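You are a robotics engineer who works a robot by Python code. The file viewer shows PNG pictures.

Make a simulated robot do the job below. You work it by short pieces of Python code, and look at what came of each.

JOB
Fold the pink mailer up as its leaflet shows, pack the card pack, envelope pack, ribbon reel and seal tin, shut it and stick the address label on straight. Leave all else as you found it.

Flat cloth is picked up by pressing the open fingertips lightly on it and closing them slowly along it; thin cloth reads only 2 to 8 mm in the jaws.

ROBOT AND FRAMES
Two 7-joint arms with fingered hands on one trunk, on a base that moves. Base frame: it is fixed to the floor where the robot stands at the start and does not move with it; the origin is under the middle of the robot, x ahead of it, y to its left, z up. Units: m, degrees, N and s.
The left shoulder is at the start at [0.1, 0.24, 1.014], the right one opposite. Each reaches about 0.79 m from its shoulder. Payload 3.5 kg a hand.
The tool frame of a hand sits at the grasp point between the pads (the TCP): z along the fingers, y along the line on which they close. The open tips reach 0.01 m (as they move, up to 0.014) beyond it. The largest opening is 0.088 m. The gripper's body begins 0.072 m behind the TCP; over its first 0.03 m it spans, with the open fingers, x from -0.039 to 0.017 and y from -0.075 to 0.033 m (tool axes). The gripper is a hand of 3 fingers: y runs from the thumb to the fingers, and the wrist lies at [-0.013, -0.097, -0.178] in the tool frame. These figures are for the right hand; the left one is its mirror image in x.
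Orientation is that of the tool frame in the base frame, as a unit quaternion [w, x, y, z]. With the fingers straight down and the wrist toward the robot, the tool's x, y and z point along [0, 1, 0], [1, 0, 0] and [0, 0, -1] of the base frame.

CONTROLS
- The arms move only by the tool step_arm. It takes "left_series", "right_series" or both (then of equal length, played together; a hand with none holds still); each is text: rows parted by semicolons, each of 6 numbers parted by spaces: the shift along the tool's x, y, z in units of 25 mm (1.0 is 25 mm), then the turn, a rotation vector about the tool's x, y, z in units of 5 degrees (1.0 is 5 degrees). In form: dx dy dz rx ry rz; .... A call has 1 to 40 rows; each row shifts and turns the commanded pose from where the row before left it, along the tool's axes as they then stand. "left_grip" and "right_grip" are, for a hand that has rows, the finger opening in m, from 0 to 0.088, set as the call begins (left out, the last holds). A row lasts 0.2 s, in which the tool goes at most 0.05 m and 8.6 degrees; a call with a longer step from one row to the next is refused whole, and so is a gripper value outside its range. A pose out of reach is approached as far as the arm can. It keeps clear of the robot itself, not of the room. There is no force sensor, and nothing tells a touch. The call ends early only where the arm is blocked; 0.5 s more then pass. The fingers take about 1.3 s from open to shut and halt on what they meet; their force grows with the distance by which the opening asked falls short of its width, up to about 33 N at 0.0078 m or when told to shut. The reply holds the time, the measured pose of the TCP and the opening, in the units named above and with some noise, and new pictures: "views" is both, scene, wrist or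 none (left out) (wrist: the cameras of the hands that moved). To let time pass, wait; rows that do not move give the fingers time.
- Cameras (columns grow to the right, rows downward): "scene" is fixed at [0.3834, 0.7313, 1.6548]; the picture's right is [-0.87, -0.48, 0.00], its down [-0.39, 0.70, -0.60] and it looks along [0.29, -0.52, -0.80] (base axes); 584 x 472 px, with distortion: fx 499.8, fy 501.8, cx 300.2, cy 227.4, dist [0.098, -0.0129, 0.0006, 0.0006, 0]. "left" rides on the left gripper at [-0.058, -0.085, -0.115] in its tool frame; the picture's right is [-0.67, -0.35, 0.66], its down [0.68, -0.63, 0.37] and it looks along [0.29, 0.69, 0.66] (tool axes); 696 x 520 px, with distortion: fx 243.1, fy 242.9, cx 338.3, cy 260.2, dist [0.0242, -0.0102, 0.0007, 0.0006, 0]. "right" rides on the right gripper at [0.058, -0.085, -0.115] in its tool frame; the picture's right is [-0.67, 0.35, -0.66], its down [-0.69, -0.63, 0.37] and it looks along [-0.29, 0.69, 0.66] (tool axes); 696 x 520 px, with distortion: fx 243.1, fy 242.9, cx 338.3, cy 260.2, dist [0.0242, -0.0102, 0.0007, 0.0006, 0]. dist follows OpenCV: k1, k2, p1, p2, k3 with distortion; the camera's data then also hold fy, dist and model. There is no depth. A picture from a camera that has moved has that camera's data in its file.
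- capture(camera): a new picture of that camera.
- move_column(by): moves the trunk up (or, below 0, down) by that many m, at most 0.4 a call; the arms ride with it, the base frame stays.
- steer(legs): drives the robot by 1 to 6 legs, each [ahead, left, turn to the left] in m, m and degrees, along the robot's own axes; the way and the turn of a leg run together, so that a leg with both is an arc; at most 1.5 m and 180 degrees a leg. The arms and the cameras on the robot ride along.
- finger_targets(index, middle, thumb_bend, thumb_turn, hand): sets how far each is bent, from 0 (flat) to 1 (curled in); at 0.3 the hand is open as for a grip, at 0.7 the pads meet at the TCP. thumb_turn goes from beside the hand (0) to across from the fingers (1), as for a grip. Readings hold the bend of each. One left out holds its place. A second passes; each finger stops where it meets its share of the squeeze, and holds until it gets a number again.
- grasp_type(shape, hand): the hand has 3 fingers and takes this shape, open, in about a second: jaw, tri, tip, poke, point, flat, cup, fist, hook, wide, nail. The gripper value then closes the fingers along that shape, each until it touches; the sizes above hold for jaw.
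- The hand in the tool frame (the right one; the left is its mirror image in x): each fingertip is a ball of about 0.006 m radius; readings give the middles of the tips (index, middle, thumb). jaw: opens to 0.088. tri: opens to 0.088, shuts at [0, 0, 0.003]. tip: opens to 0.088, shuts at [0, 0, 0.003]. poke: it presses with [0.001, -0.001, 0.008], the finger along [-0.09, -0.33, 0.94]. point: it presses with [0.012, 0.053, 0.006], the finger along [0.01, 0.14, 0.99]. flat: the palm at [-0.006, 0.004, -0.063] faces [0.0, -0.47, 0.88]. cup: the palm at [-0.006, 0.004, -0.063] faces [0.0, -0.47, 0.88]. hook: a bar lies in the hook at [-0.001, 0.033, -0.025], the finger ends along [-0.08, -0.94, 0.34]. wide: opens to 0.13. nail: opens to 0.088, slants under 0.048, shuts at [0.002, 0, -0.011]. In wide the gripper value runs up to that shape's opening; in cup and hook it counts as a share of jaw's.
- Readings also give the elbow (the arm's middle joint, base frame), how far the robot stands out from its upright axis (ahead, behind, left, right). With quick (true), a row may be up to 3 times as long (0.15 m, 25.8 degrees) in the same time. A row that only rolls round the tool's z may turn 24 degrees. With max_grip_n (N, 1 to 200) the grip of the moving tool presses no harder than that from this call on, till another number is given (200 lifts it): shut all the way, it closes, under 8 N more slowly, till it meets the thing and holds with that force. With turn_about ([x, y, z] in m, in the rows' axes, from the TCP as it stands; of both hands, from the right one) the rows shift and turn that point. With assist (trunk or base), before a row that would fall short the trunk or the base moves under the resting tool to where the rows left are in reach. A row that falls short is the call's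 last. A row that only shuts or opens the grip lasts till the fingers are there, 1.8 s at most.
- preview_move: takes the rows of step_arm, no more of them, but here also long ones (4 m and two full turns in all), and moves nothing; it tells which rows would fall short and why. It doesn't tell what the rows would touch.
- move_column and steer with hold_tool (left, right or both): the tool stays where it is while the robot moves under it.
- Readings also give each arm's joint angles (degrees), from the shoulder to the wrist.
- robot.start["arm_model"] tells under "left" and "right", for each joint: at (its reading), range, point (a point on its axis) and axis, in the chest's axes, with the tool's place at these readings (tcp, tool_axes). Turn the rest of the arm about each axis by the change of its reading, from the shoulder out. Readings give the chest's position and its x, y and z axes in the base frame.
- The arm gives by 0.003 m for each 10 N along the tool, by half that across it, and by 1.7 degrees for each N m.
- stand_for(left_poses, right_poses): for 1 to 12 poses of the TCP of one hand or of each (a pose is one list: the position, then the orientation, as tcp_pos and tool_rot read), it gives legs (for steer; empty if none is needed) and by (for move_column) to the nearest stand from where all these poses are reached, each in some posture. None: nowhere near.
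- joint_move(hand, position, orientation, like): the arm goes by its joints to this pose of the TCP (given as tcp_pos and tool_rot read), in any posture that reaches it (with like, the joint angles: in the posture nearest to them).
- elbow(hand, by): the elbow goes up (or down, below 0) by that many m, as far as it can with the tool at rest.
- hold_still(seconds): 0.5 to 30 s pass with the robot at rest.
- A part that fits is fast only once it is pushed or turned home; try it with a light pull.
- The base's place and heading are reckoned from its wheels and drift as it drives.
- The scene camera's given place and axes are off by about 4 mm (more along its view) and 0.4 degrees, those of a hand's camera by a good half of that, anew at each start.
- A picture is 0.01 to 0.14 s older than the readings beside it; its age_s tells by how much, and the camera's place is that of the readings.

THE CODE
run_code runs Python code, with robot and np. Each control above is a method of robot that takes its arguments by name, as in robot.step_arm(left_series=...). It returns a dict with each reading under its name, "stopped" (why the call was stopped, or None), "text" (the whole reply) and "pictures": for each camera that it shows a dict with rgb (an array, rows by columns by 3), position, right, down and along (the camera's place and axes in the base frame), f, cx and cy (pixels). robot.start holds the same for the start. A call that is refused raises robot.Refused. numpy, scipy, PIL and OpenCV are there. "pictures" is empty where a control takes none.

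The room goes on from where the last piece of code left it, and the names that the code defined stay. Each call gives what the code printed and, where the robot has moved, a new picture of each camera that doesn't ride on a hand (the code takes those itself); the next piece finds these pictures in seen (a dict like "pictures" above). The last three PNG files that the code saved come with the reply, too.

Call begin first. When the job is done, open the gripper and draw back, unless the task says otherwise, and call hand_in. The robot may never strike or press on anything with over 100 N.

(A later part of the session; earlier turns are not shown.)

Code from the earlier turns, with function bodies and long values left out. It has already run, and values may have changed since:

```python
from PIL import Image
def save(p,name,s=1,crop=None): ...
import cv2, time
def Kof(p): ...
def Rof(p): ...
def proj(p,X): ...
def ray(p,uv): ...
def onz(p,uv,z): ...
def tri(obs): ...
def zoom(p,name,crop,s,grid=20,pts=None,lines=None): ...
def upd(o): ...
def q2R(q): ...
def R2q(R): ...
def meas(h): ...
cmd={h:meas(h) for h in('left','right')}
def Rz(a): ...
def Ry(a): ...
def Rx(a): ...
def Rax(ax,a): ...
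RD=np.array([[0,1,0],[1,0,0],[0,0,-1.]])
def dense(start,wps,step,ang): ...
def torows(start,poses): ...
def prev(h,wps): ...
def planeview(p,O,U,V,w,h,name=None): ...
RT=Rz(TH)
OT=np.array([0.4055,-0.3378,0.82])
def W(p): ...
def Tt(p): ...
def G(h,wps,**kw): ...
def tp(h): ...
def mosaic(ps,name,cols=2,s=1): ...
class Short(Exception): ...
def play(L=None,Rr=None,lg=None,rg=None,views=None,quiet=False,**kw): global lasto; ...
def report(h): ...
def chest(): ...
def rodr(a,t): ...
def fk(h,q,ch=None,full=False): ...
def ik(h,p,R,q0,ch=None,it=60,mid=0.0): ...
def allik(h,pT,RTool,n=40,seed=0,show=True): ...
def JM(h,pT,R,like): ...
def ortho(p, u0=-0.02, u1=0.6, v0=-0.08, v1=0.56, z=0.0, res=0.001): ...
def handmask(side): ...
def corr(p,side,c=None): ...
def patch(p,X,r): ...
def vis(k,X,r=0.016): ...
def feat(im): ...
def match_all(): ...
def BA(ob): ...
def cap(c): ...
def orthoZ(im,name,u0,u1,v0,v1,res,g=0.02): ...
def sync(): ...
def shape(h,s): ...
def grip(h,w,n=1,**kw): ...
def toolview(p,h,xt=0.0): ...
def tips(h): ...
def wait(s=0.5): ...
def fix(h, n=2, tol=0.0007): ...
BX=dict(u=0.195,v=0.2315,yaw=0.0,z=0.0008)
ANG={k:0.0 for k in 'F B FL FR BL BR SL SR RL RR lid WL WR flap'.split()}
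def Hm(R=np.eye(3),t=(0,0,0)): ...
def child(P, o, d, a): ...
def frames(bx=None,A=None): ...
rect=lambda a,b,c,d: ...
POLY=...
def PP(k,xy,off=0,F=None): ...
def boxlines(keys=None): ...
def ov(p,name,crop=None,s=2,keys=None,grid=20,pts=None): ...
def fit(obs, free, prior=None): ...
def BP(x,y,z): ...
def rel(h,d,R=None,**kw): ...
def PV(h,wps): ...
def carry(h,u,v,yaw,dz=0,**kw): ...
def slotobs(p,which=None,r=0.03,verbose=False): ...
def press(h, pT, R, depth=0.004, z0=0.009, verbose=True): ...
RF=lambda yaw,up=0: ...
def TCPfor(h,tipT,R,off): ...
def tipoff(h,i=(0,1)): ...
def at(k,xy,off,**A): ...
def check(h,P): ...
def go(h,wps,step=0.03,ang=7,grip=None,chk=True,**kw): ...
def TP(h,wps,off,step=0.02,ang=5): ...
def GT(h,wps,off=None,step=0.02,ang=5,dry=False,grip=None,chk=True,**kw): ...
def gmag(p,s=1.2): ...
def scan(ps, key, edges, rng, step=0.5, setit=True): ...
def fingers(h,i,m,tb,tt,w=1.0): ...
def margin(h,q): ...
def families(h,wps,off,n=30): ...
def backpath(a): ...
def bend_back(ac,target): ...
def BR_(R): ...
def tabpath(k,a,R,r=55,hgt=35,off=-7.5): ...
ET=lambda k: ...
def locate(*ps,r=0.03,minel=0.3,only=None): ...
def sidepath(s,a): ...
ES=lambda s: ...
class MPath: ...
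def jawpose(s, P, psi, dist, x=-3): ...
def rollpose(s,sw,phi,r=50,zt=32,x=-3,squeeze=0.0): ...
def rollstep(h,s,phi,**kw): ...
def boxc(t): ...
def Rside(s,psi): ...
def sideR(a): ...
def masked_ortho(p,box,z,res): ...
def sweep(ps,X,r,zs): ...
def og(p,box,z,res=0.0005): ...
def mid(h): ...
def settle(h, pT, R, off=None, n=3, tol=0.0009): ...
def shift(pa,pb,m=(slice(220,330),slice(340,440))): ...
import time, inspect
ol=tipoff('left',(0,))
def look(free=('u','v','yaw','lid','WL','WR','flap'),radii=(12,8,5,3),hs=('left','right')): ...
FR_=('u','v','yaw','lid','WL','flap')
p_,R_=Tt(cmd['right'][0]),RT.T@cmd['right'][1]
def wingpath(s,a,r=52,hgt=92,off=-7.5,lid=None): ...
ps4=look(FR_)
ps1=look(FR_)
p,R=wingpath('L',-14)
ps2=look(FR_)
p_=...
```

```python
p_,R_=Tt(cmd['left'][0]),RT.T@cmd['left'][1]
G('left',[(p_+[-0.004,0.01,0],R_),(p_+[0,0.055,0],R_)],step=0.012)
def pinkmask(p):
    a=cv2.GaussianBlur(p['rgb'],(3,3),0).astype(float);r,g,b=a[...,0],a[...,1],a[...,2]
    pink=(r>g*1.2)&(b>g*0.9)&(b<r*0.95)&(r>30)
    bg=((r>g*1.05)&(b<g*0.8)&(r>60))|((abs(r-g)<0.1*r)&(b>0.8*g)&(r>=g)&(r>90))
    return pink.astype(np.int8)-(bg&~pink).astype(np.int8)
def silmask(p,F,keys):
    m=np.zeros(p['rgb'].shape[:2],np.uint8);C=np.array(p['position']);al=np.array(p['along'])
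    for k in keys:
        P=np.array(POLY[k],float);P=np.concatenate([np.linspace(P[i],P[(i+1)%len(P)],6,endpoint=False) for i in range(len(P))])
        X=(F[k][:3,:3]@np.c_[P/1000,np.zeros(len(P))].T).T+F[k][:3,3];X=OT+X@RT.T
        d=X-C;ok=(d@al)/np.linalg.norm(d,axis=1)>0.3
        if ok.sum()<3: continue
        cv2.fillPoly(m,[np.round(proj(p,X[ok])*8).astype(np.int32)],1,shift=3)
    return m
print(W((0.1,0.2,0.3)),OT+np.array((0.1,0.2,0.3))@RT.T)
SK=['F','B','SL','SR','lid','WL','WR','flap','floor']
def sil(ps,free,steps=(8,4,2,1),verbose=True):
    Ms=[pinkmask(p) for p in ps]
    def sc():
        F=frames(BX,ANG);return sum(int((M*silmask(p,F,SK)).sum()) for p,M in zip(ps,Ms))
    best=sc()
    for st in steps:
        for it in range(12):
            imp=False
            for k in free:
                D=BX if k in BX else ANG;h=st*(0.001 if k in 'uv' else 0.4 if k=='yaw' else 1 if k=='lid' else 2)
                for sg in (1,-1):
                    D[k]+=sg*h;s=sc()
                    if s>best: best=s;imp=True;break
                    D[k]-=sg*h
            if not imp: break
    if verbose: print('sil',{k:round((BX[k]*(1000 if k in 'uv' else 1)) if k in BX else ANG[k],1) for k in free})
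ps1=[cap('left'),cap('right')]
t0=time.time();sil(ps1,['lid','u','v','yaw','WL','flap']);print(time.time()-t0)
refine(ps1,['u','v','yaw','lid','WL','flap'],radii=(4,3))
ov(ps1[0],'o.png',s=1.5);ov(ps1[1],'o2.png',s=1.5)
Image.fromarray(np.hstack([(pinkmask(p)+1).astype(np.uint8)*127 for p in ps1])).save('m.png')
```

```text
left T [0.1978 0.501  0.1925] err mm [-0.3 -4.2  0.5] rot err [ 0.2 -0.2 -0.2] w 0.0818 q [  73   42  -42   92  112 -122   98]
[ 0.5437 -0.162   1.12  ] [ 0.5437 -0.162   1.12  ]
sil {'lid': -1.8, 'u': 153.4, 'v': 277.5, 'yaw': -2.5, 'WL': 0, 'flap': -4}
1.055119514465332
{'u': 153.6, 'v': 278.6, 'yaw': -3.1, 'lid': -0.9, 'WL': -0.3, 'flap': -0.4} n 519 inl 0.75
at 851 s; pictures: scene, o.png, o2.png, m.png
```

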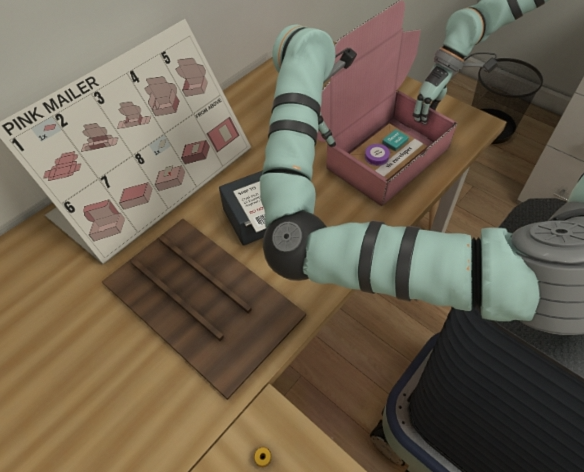

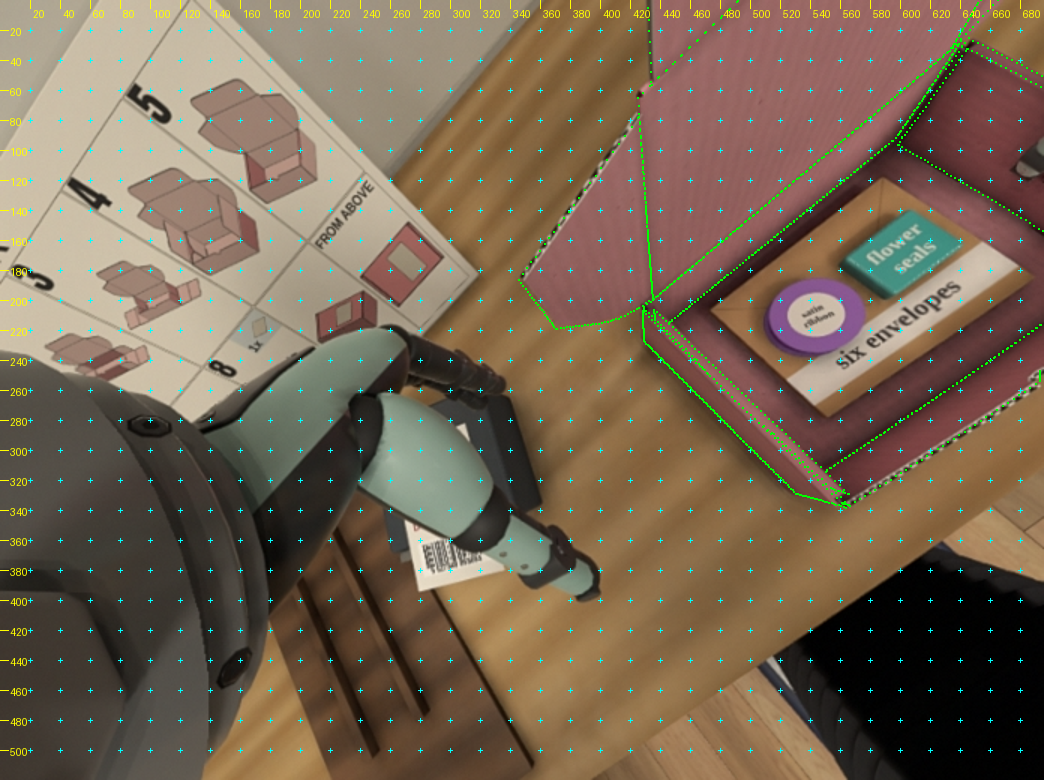

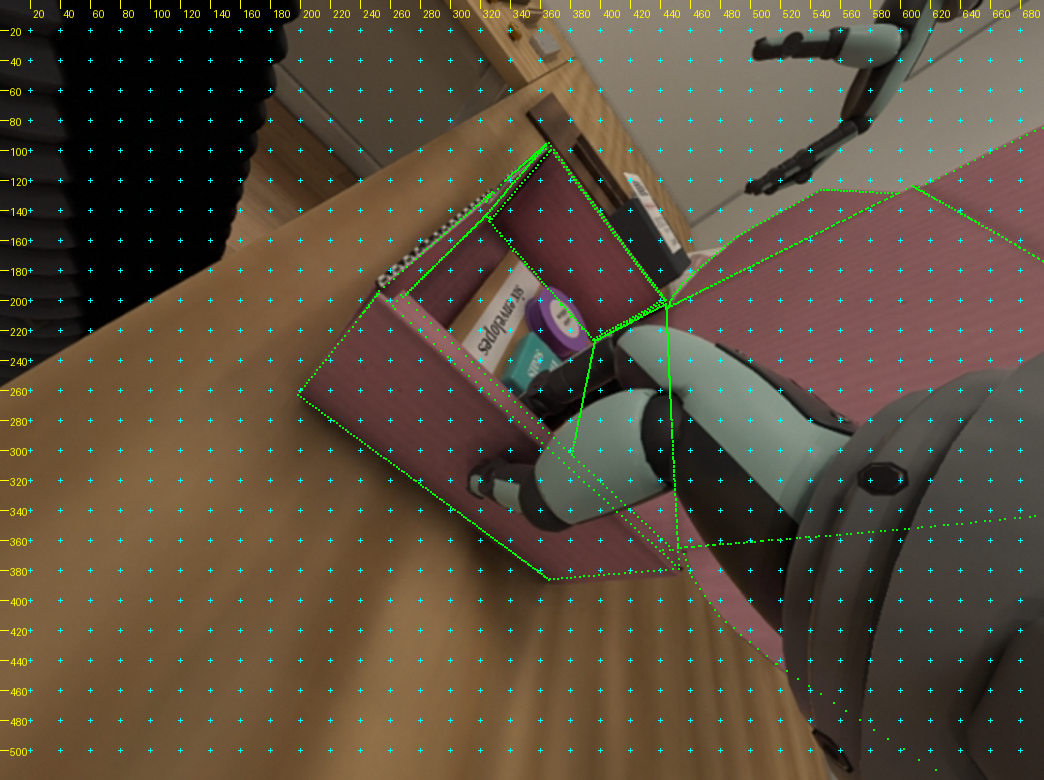

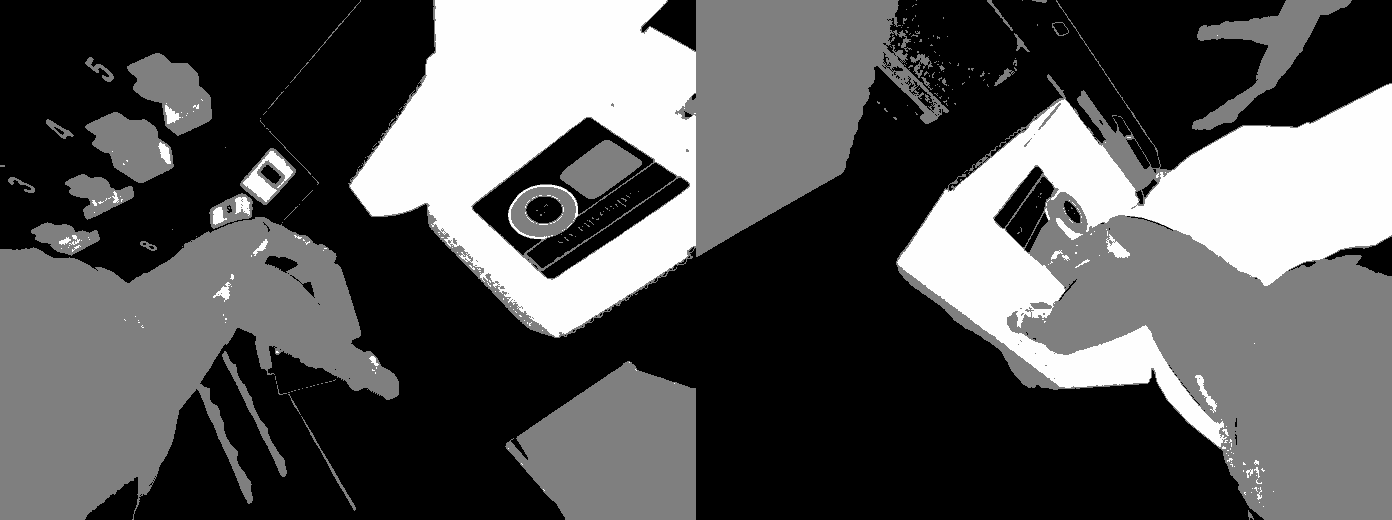

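```python
def look(free=('lid','u','v','yaw','WL','WR','flap'),hs=('left','right'),ref=True):
    ps=[cap(h) for h in hs]; sil(ps,list(free))
    if ref: refine(ps,list(free),radii=(4,3))
    return ps
FL_=('lid','u','v','yaw','WL','flap')
p,R=wingpath('L',-14)
GT('left',[(p+[0,0.055,0],R),(p+[0,0.004,0],R)],ol,step=0.009)
ps1=look(FL_)
print(boxc(tips('left')))
BX0=dict(BX);AN0=dict(ANG)
def wp(s,a,**kw):
    b,n=dict(BX),dict(ANG);BX.update(BX0);ANG.update(AN0);p,R=wingpath(s,a,**kw);BX.update(b);ANG.update(n);return p+[0,0.004,0],R
GT('left',[wp('L',a) for a in range(-10,41,5)],ol,step=0.006)
ANG['WL']=25
ps2=look(FL_)
print(boxc(tips('left')))
ov(ps2[0],'o.png',s=1.5);ov(ps2[1],'o2.png',s=1.5)
```

```text
left T [0.2282 0.4424 0.1895] err mm [-0.9 -4.1  0.8] rot err [ 0.4 -0.  -0.1] w 0.0818 q [  78   30  -42   77  106 -121   92]
sil {'lid': -0.9, 'u': 153.6, 'v': 278.6, 'yaw': -3.1, 'WL': -2.3, 'flap': 1.6}
{'lid': -0.7, 'u': 154.1, 'v': 279.0, 'yaw': -3.3, 'WL': -1.9, 'flap': 1.5} n 605 inl 0.75
[[106.6 160.1 167.9]
 [108.9 173.  165. ]
 [ 19.1 169.4 210.1]]
left T [0.1827 0.4445 0.1883] err mm [ 0.3 -4.5 -1.5] rot err [ 0.4 -0.1 -0.2] w 0.0828 q [  70   36  -38   94  108 -116   96]
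sil {'lid': 7.3, 'u': 151.1, 'v': 282.0, 'yaw': -2.1, 'WL': 13, 'flap': -2.5}
{'lid': 5.1, 'u': 148.6, 'v': 280.0, 'yaw': -0.1, 'WL': 9.8, 'flap': -0.5} n 595 inl 0.81
[[ 79.2 151.  167.3]
 [ 78.3 163.4 163.3]
 [-11.2 172.6 208.2]]
at 860 s; pictures: scene, o.png, o2.png
```

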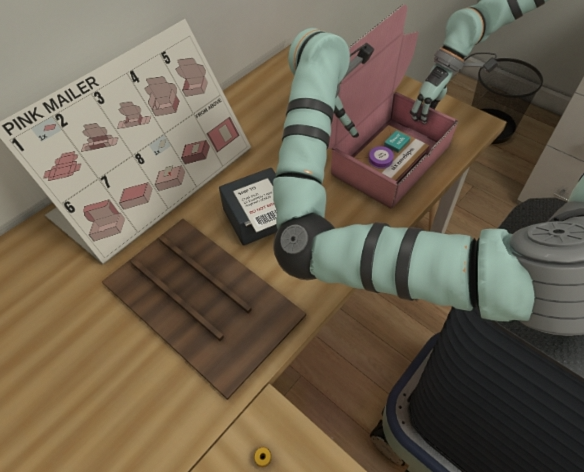

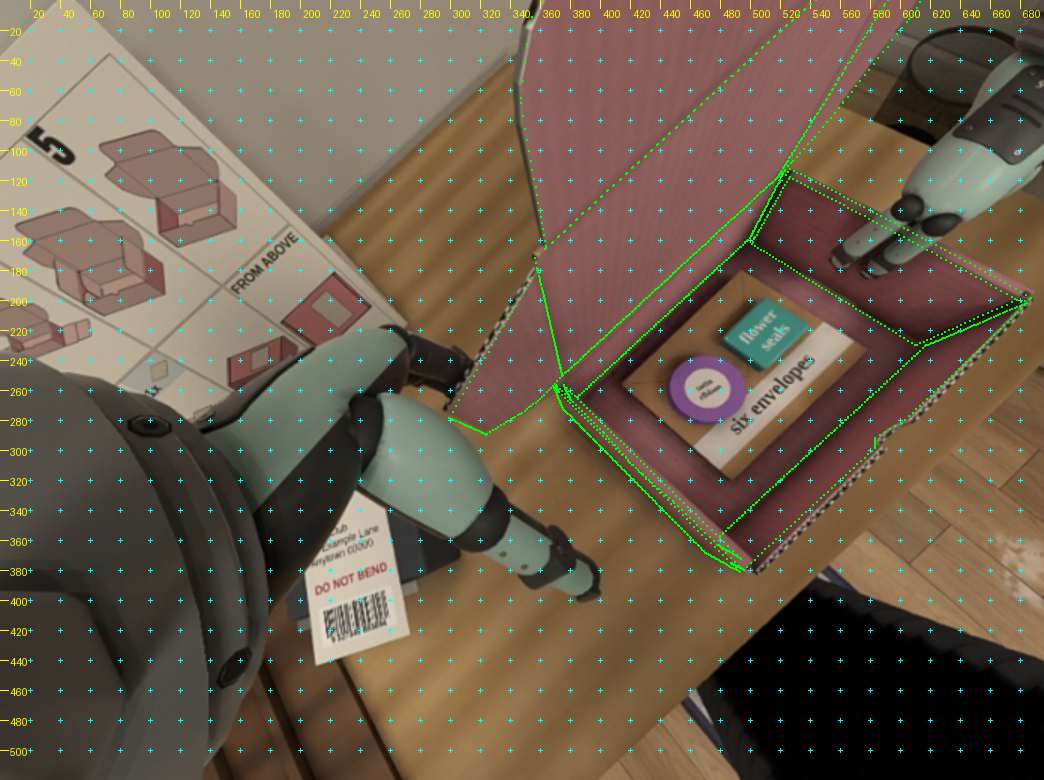

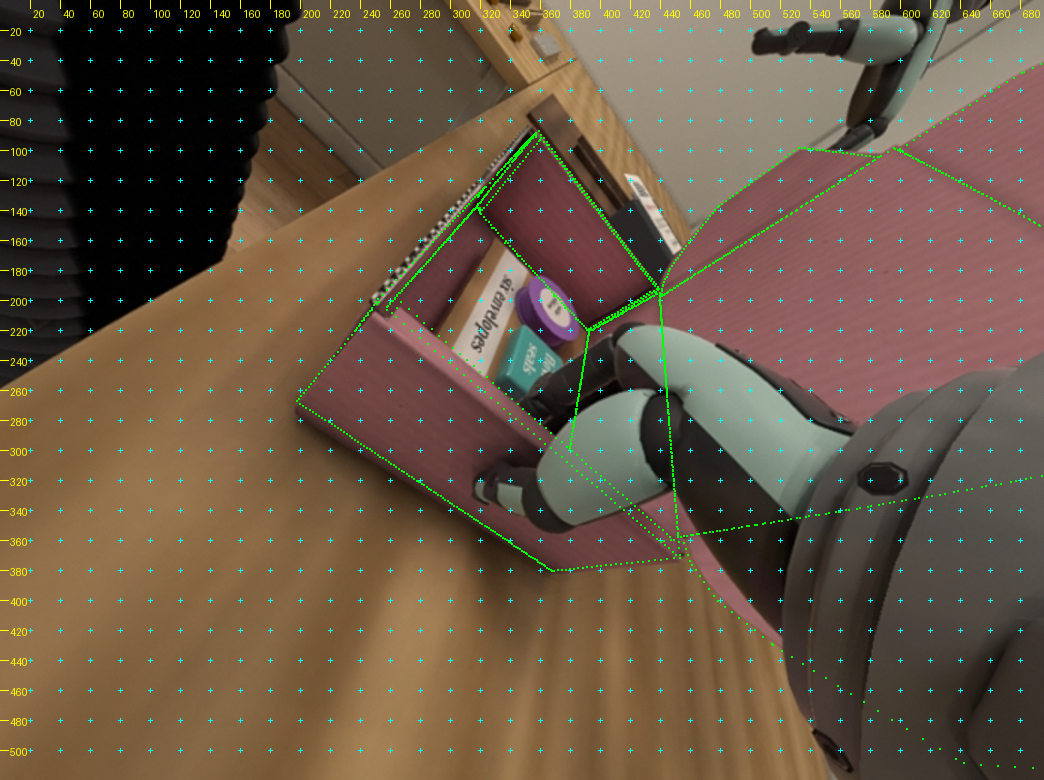

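```python
GT('left',[wp('L',a) for a in range(30,-15,-10)]+[(wp('L',-14)[0]+[0,0.06,0],wp('L',-14)[1]),(wp('L',-14)[0]+[-0.06,0.08,0.02],wp('L',-14)[1])],ol,step=0.012)
ANG.update(WL=2,lid=0)
ps1=look(FL_)
shape('left','flat')
of=tipoff('left'); print(of)
def RS_(s,az,up=0):
    g=1 if s=='L' else -1
    return Rz(BX['yaw']-g*az)@Ry(-up)@Rx(-g*90)@Ry(-28)@RD
def wing2(s,a,az=15,ovl=20,hgt=95,rad=7.0,up=0):
    g=1 if s=='L' else -1
    R=RS_(s,az,up);d=Rz(BX['yaw']-g*az)@np.array([1,0,0.]);n=Rz(BX['yaw']-g*az)@np.array([0,g,0.])
    if a<90-az: return (at('W'+s,(66,-g*hgt),0,**{'W'+s:a})+d*ovl/1000+n*rad/1000,R)
    return (at('W'+s,(66-ovl,-g*hgt),-rad,**{'W'+s:a}),R)
for a in (0,30,60,74,76,90,125):
    p,R=wing2('L',a); print(a,boxc(p),'thumb',boxc(p+R@(tipoff('left',(2,))-of)),'wrist',boxc(p+R@(np.array([0.013,-0.097,-0.178])-of)),'cam',boxc(p+R@(np.array([-0.058,-0.095,-0.13])-of)))
fam=families('left',[wing2('L',a) for a in range(0,131,20)],of)
p,R=wing2('L',0)
GT('left',[(p+[-0.05,0.05,0.02],R),(p+[0,0.02,0],R)]+[wing2('L',a) for a in range(0,131,10)],of,dry=True)
```

```text
left T [0.168  0.5233 0.2091] err mm [-1.8 -3.5  0.3] rot err [ 0.2 -0.2 -0.4] w 0.0817 q [  72   48  -41  100  118 -123   99]
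sil {'lid': 0, 'u': 145.6, 'v': 278.0, 'yaw': 1.5, 'WL': 0, 'flap': -2.5}
{'lid': 0.3, 'u': 146.1, 'v': 279.2, 'yaw': 1.1, 'WL': 1.1, 'flap': -0.3} n 564 inl 0.82
flat [0.02, 0.03, 0.32, 0.08] [[-0.0084, 0.0782, -0.0162], [0.0093, 0.086, -0.0119], [-0.0418, 0.043, -0.0369]]
[ 0.0004  0.0821 -0.014 ]
0 [108.1 178.1 170.6] thumb [ 64.8 191.6 212.9] wrist [-103.3  297.5  158.1] cam [-90.6 251.2 229.1]
30 [ 75.1 169.2 172. ] thumb [ 31.9 182.7 214.3] wrist [-136.3  288.7  159.5] cam [-123.5  242.4  230.5]
60 [ 51.  145.1 173. ] thumb [  7.7 158.6 215.3] wrist [-160.4  264.5  160.5] cam [-147.7  218.2  231.5]
74 [ 44.7 130.3 173.3] thumb [  1.4 143.7 215.5] wrist [-166.7  249.7  160.7] cam [-154.   203.4  231.7]
76 [ 44.  128.4 172.4] thumb [  0.8 141.9 214.7] wrist [-167.4  247.9  159.9] cam [-154.6  201.6  230.9]
90 [ 41.  117.5 172.5] thumb [ -2.3 131.  214.8] wrist [-170.4  237.   160. ] cam [-157.7  190.6  231. ]
125 [ 45.3  89.8 172.4] thumb [  2.  103.3 214.6] wrist [-166.1  209.3  159.8] cam [-153.4  163.   230.8]
20 [ 20  28 -28 115  26 -24 107] [ 12   9 -33 121  13 -34 105] min|q6| 23 elbow [-0.18  0.75  0.08] [-0.22  0.66  0.05]
18 [  91   52 -119  116  -29  -74 -108] [  86   39 -111  122  -13  -88 -121] min|q6| 73 elbow [0.01 0.77 0.36] [0.03 0.72 0.32]
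18 [ 47  54 -65 116 125  37   5] [ 48  40 -72 122 126  57 -16] min|q6| 37 elbow [-0.08  0.83  0.21] [-0.06  0.77  0.17]
18 [  69   57  -92  116  -37  -55 -130] [  67   43  -91  122  -21  -72 -143] min|q6| 54 elbow [-0.03  0.82  0.29] [-0.01  0.76  0.25]
11 [ 12   3 -10 114  58 -42  65] [  1 -12 -22 120  40 -43  63] min|q6| 42 elbow [-0.22  0.64  0.05] [-0.28  0.56  0.05]
ok
at 868 s; pictures: scene
```

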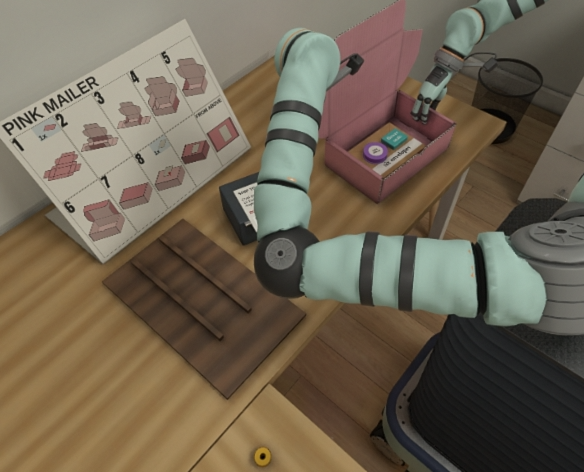

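```python
p,R=wing2('L',0,up=-10)
GT('left',[(p+[-0.04,0.05,0.03],R),(p+[0,0.02,0],R)],of,step=0.015,ang=4)
ps1=look(FL_)
p,R=wing2('L',0,up=-10)
settle('left',p+[0,0.008,0],R,off=of,n=2)
print(boxc(tips('left')))
ps1=look(FL_)
ov(ps1[0],'o.png',s=1.5);ov(ps1[1],'o2.png',s=1.5)
```

```text
left T [0.1724 0.4396 0.1828] err mm [-3.  -5.9  0.3] rot err [ 0.5 -0.2 -0.3] w 0.0 q [ 17  13 -12 121  51 -54  94]
sil {'lid': -0.7, 'u': 160.1, 'v': 276.2, 'yaw': -6.1, 'WL': 3.1, 'flap': 5.7}
{'lid': 0.4, 'u': 160.3, 'v': 276.3, 'yaw': -6.3, 'WL': 2.0, 'flap': -1.7} n 472 inl 0.81
settled [ 1.1 -1.4 -0.5] [-0.1  0.1  0.1]
[[104.9 186.6 180.3]
 [113.1 188.6 159.5]
 [ 75.3 199.3 211.7]]
sil {'lid': 0.4, 'u': 160.3, 'v': 275.3, 'yaw': -6.3, 'WL': 4.0, 'flap': 0.3}
{'lid': 0.6, 'u': 160.3, 'v': 275.3, 'yaw': -6.3, 'WL': 2.8, 'flap': -0.6} n 474 inl 0.89
at 875 s; pictures: scene, o.png, o2.png
```

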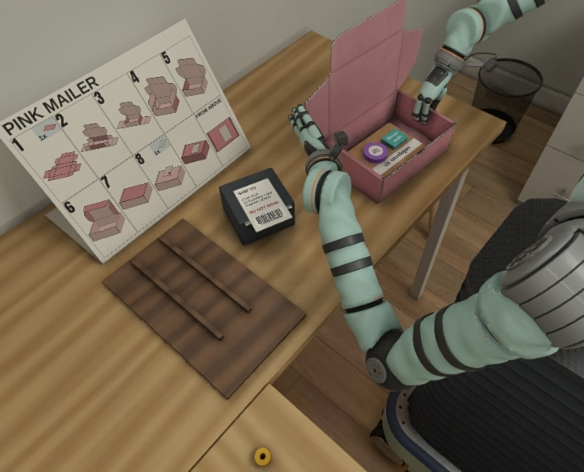

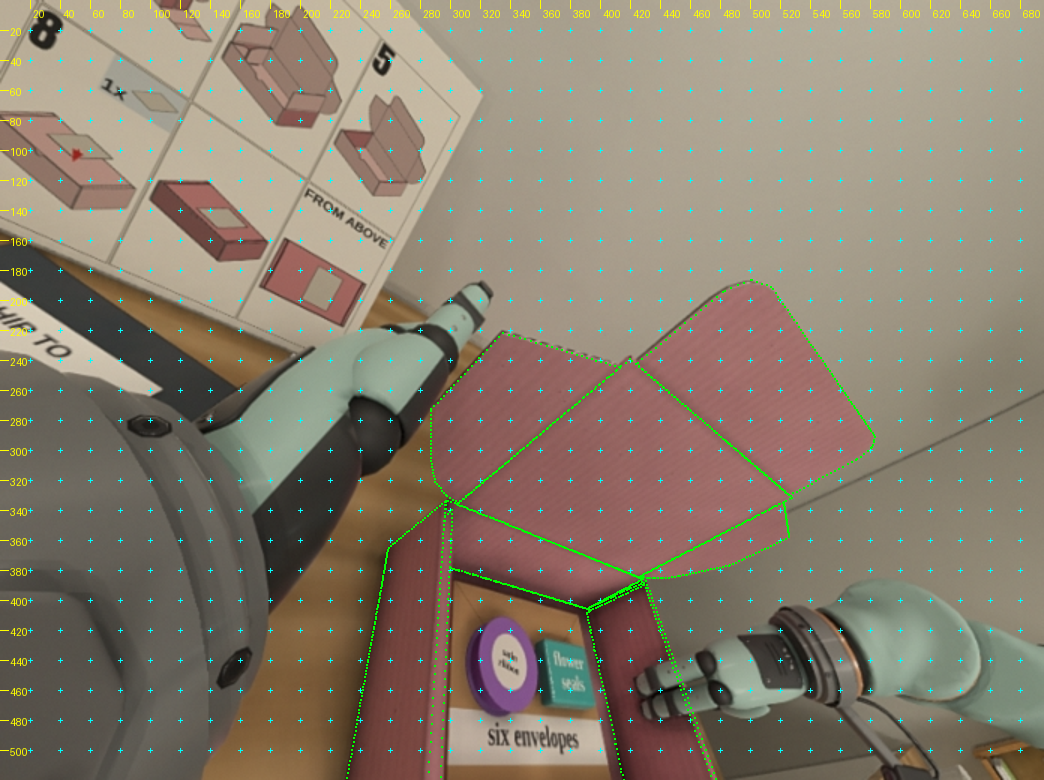

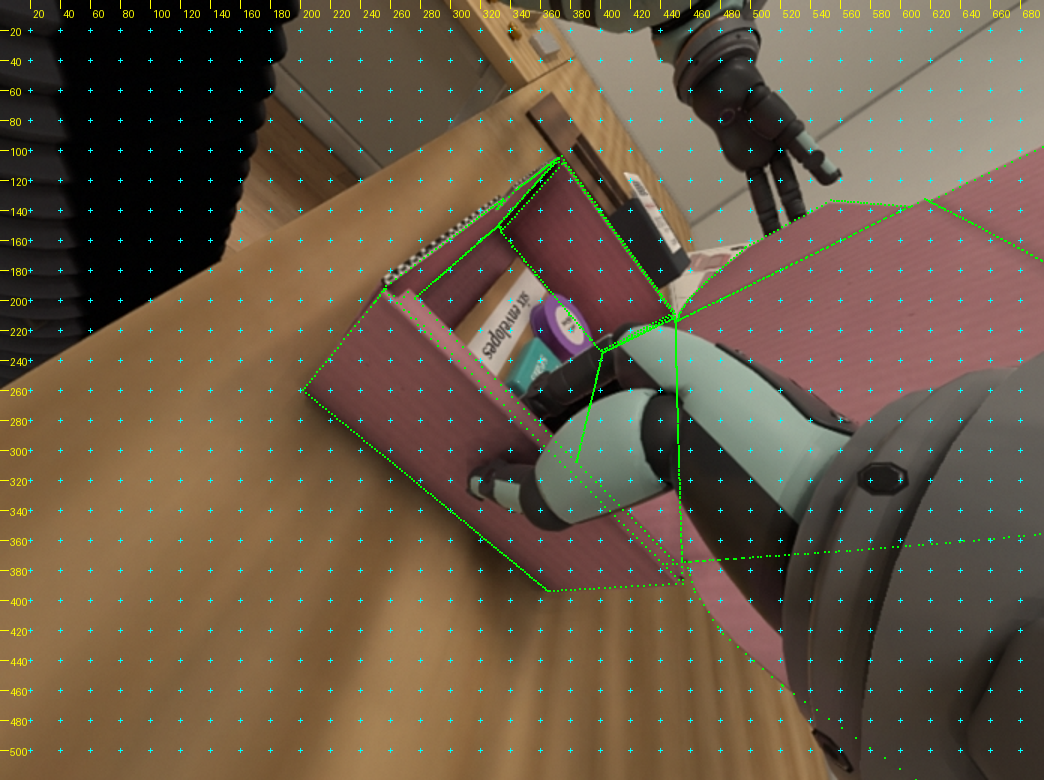

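```python
BX0=dict(BX);AN0=dict(ANG)
def w2(s,a,dy=0.004,**kw):
    b,n=dict(BX),dict(ANG);BX.update(BX0);ANG.update(AN0);p,R=wing2(s,a,up=-10,**kw);BX.update(b);ANG.update(n);return p+[0,dy,0],R
GT('left',[w2('L',0,dy=0.003)]+[w2('L',a,dy=0.002) for a in range(5,51,5)],of,step=0.006)
ANG['WL']=40
ps2=look(FL_)
print(boxc(tips('left')))
ov(ps2[0],'o.png',s=1.5);ov(ps2[1],'o2.png',s=1.5)
```

```text
left T [0.1524 0.3988 0.1826] err mm [-2.8 -1.9 -1.8] rot err [ 0.5 -0.3  0.2] w 0.0807 q [ 19  13 -17 120  54 -55  92]
sil {'lid': 5.6, 'u': 157.3, 'v': 274.3, 'yaw': -5.5, 'WL': 28, 'flap': -2.6}
{'lid': 5.2, 'u': 157.4, 'v': 274.5, 'yaw': -5.4, 'WL': 27.4, 'flap': -0.1} n 590 inl 0.75
[[ 58.6 163.  182.2]
 [ 63.5 161.2 162.2]
 [ 26.8 169.3 212.3]]
at 878 s; pictures: scene, o.png, o2.png
```

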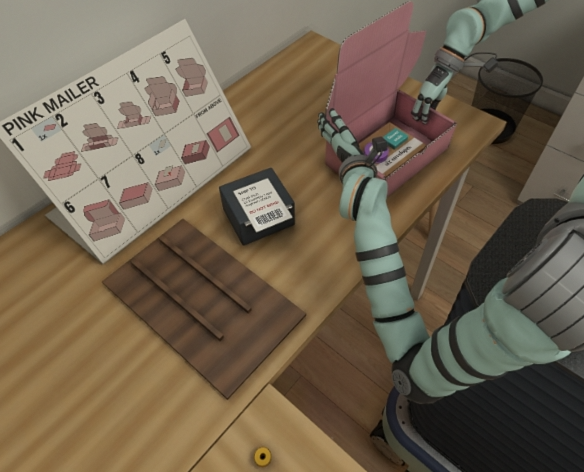

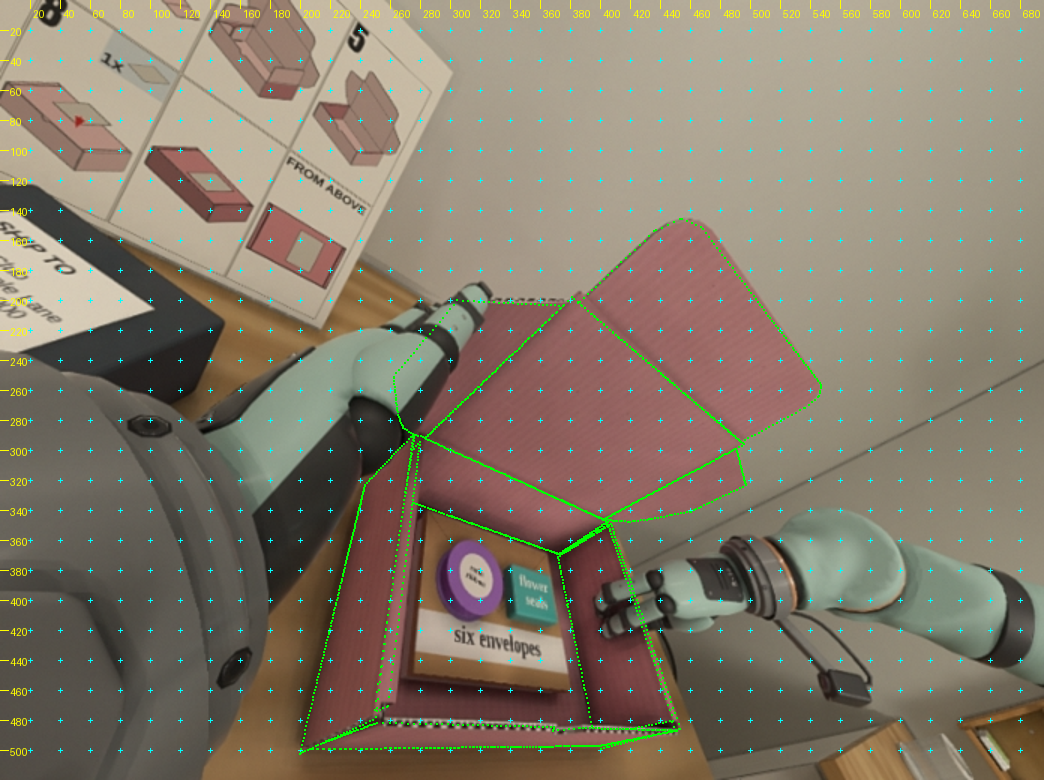

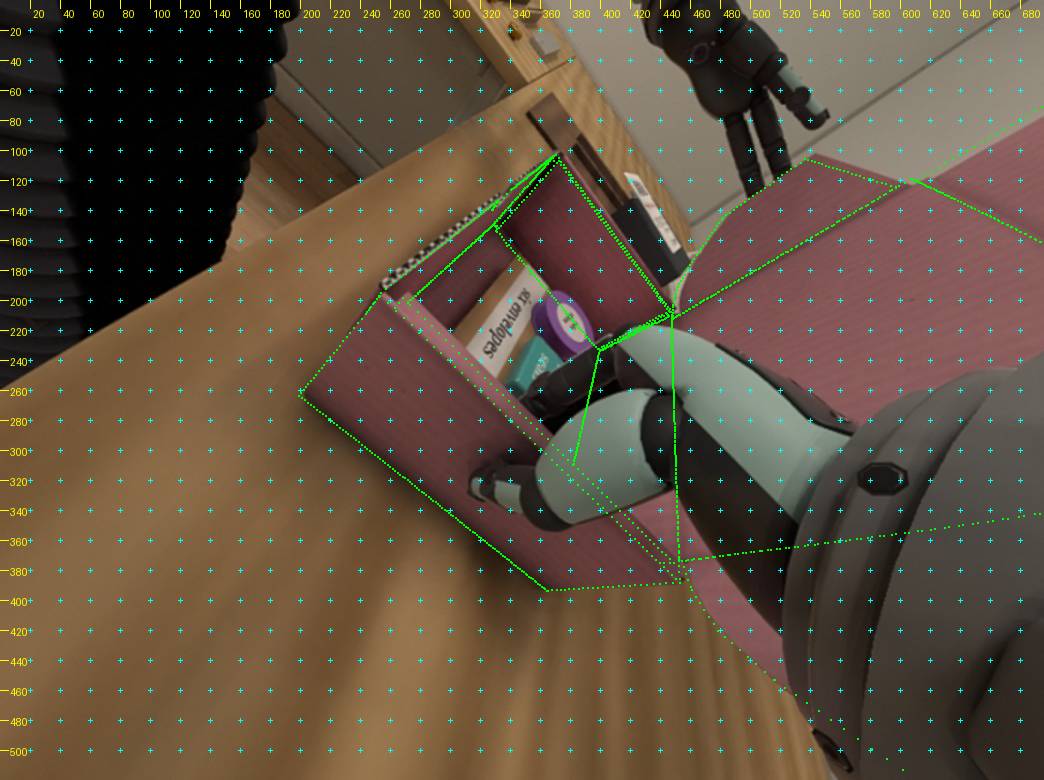

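```python
GT('left',[w2('L',a,dy=0.000,ovl=22) for a in range(55,96,5)],of,step=0.006)
ANG['WL']=75
ps2=look(FL_)
print(boxc(tips('left')))
ov(ps2[0],'o.png',s=1.5);ov(ps2[1],'o2.png',s=1.5)
```

```text
left T [0.1344 0.3566 0.1833] err mm [-1.4 -3.1 -0.9] rot err [ 0.4 -0.1  0. ] w 0.0 q [ 20  12 -25 121  42 -52 101]
sil {'lid': 1.2, 'u': 162.4, 'v': 275.5, 'yaw': -7.8, 'WL': 89, 'flap': -0.1}
{'lid': 1.3, 'u': 162.4, 'v': 274.5, 'yaw': -7.8, 'WL': 90.1, 'flap': -0.6} n 523 inl 0.79
[[ 34.7 117.1 182.2]
 [ 40.2 117.3 162.9]
 [  3.  125.3 212.8]]
at 880 s; pictures: scene, o.png, o2.png
```

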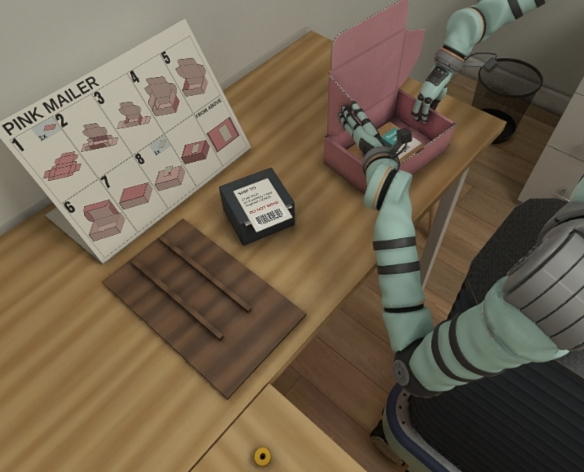

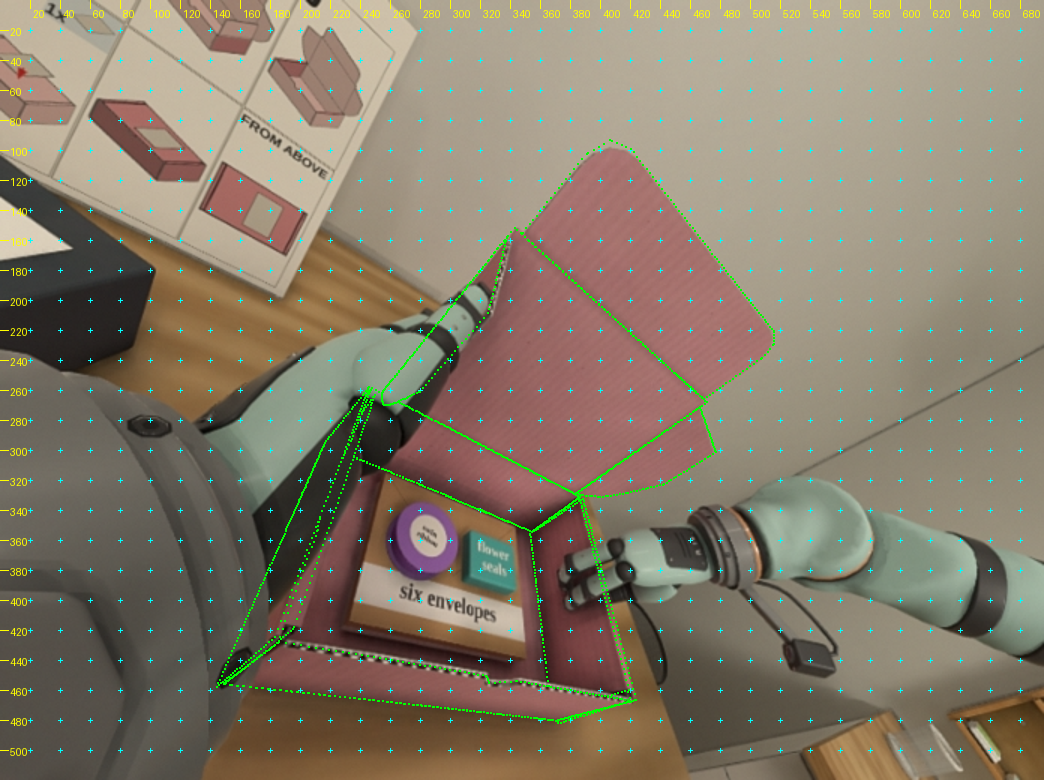

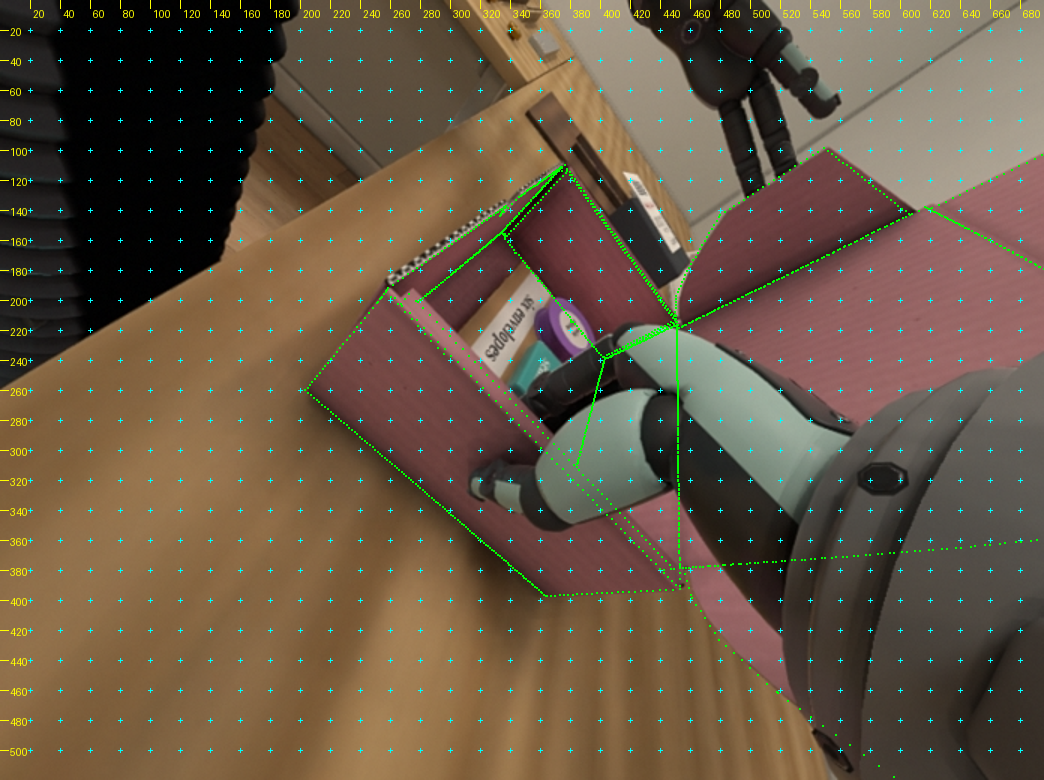

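```python
BX0=dict(BX);AN0=dict(ANG)
GT('left',[w2('L',a,dy=0.001,ovl=19) for a in range(100,126,5)],of,step=0.005)
ANG['WL']=118
ps2=look(FL_)
print(boxc(tips('left')))
ov(ps2[0],'o.png',s=1.5);ov(ps2[1],'o2.png',s=1.5)
```

```text
left T [0.1373 0.3333 0.1825] err mm [-0.3 -3.  -1.1] rot err [ 0.5 -0.1  0.4] w 0.0804 q [ 23  12 -29 118  39 -51 104]
sil {'lid': 1.3, 'u': 163.4, 'v': 274.5, 'yaw': -8.6, 'WL': 126, 'flap': -0.6}
{'lid': 0.8, 'u': 163.5, 'v': 273.9, 'yaw': -8.7, 'WL': 124.9, 'flap': -0.2} n 501 inl 0.79
[[ 37.4  95.2 182.6]
 [ 45.6  92.9 161.3]
 [  7.1 102.4 212.1]]
at 883 s; pictures: scene, o.png, o2.png
```

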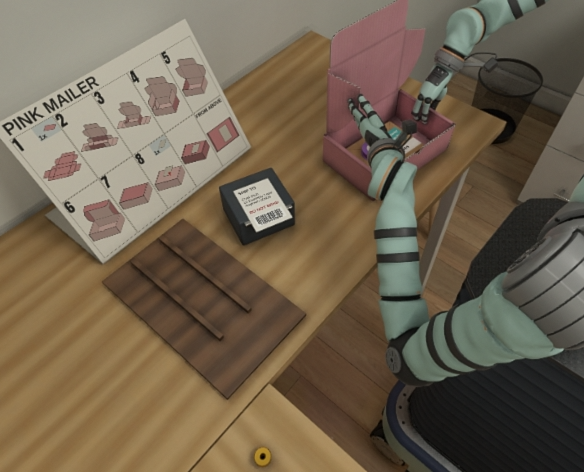

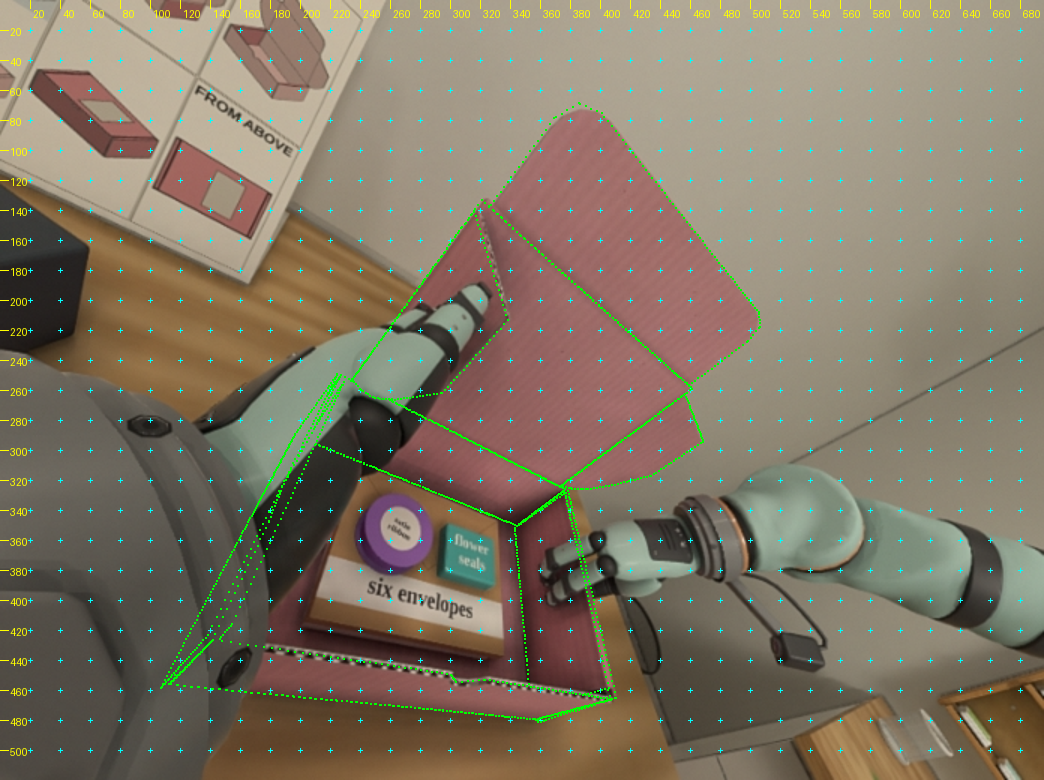

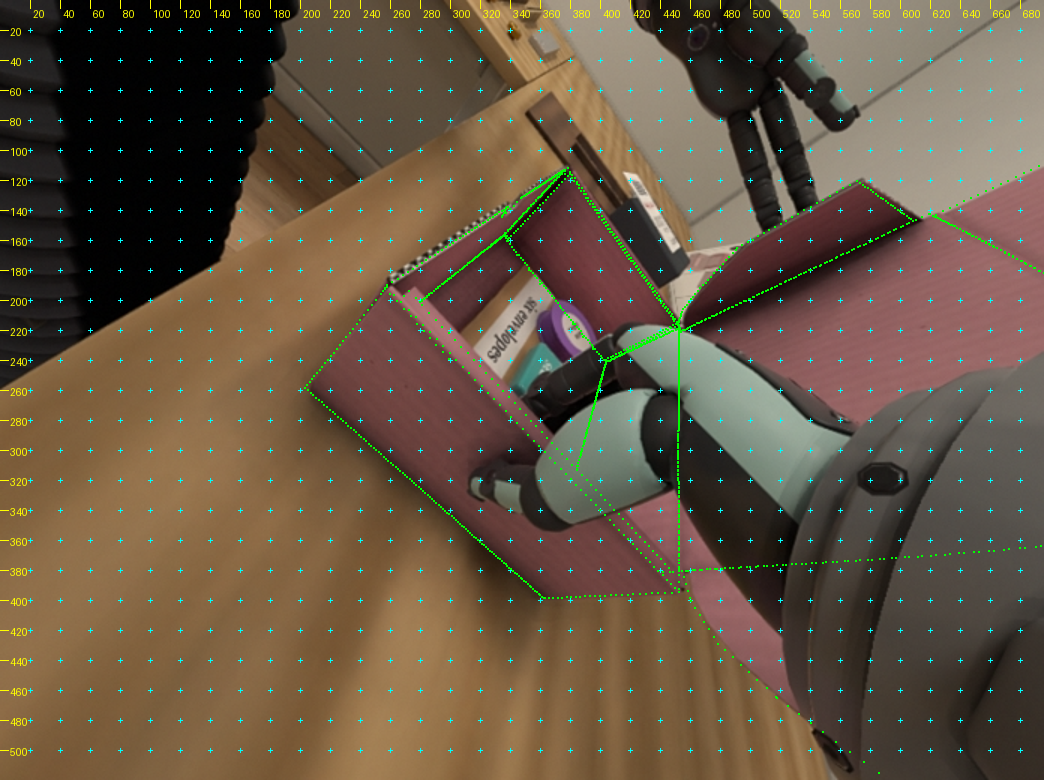

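```python
GT('left',[w2('L',a,dy=0.001,ovl=19) for a in range(115,74,-10)]+[(w2('L',76)[0]+[-0.01,0.03,0],w2('L',76)[1])],of,step=0.008)
ANG['WL']=86
ps2=look(FL_)
print(boxc(tips('left')))
ov(ps2[0],'o.png',s=1.5);ov(ps2[1],'o2.png',s=1.5)
```

```text
left T [0.1302 0.4047 0.1818] err mm [-2.3 -3.4 -1.8] rot err [ 0.5 -0.  -0.3] w 0.0804 q [ 20  26 -24 124  50 -46 102]
sil {'lid': 0.8, 'u': 165.5, 'v': 275.9, 'yaw': -8.7, 'WL': 92, 'flap': -4.2}
{'lid': -0.6, 'u': 164.9, 'v': 275.6, 'yaw': -8.9, 'WL': 83.0, 'flap': -0.2} n 585 inl 0.84
[[ 18.4 161.9 181.8]
 [ 25.8 161.1 161. ]
 [-11.8 169.5 211.3]]
at 886 s; pictures: scene, o.png, o2.png
```

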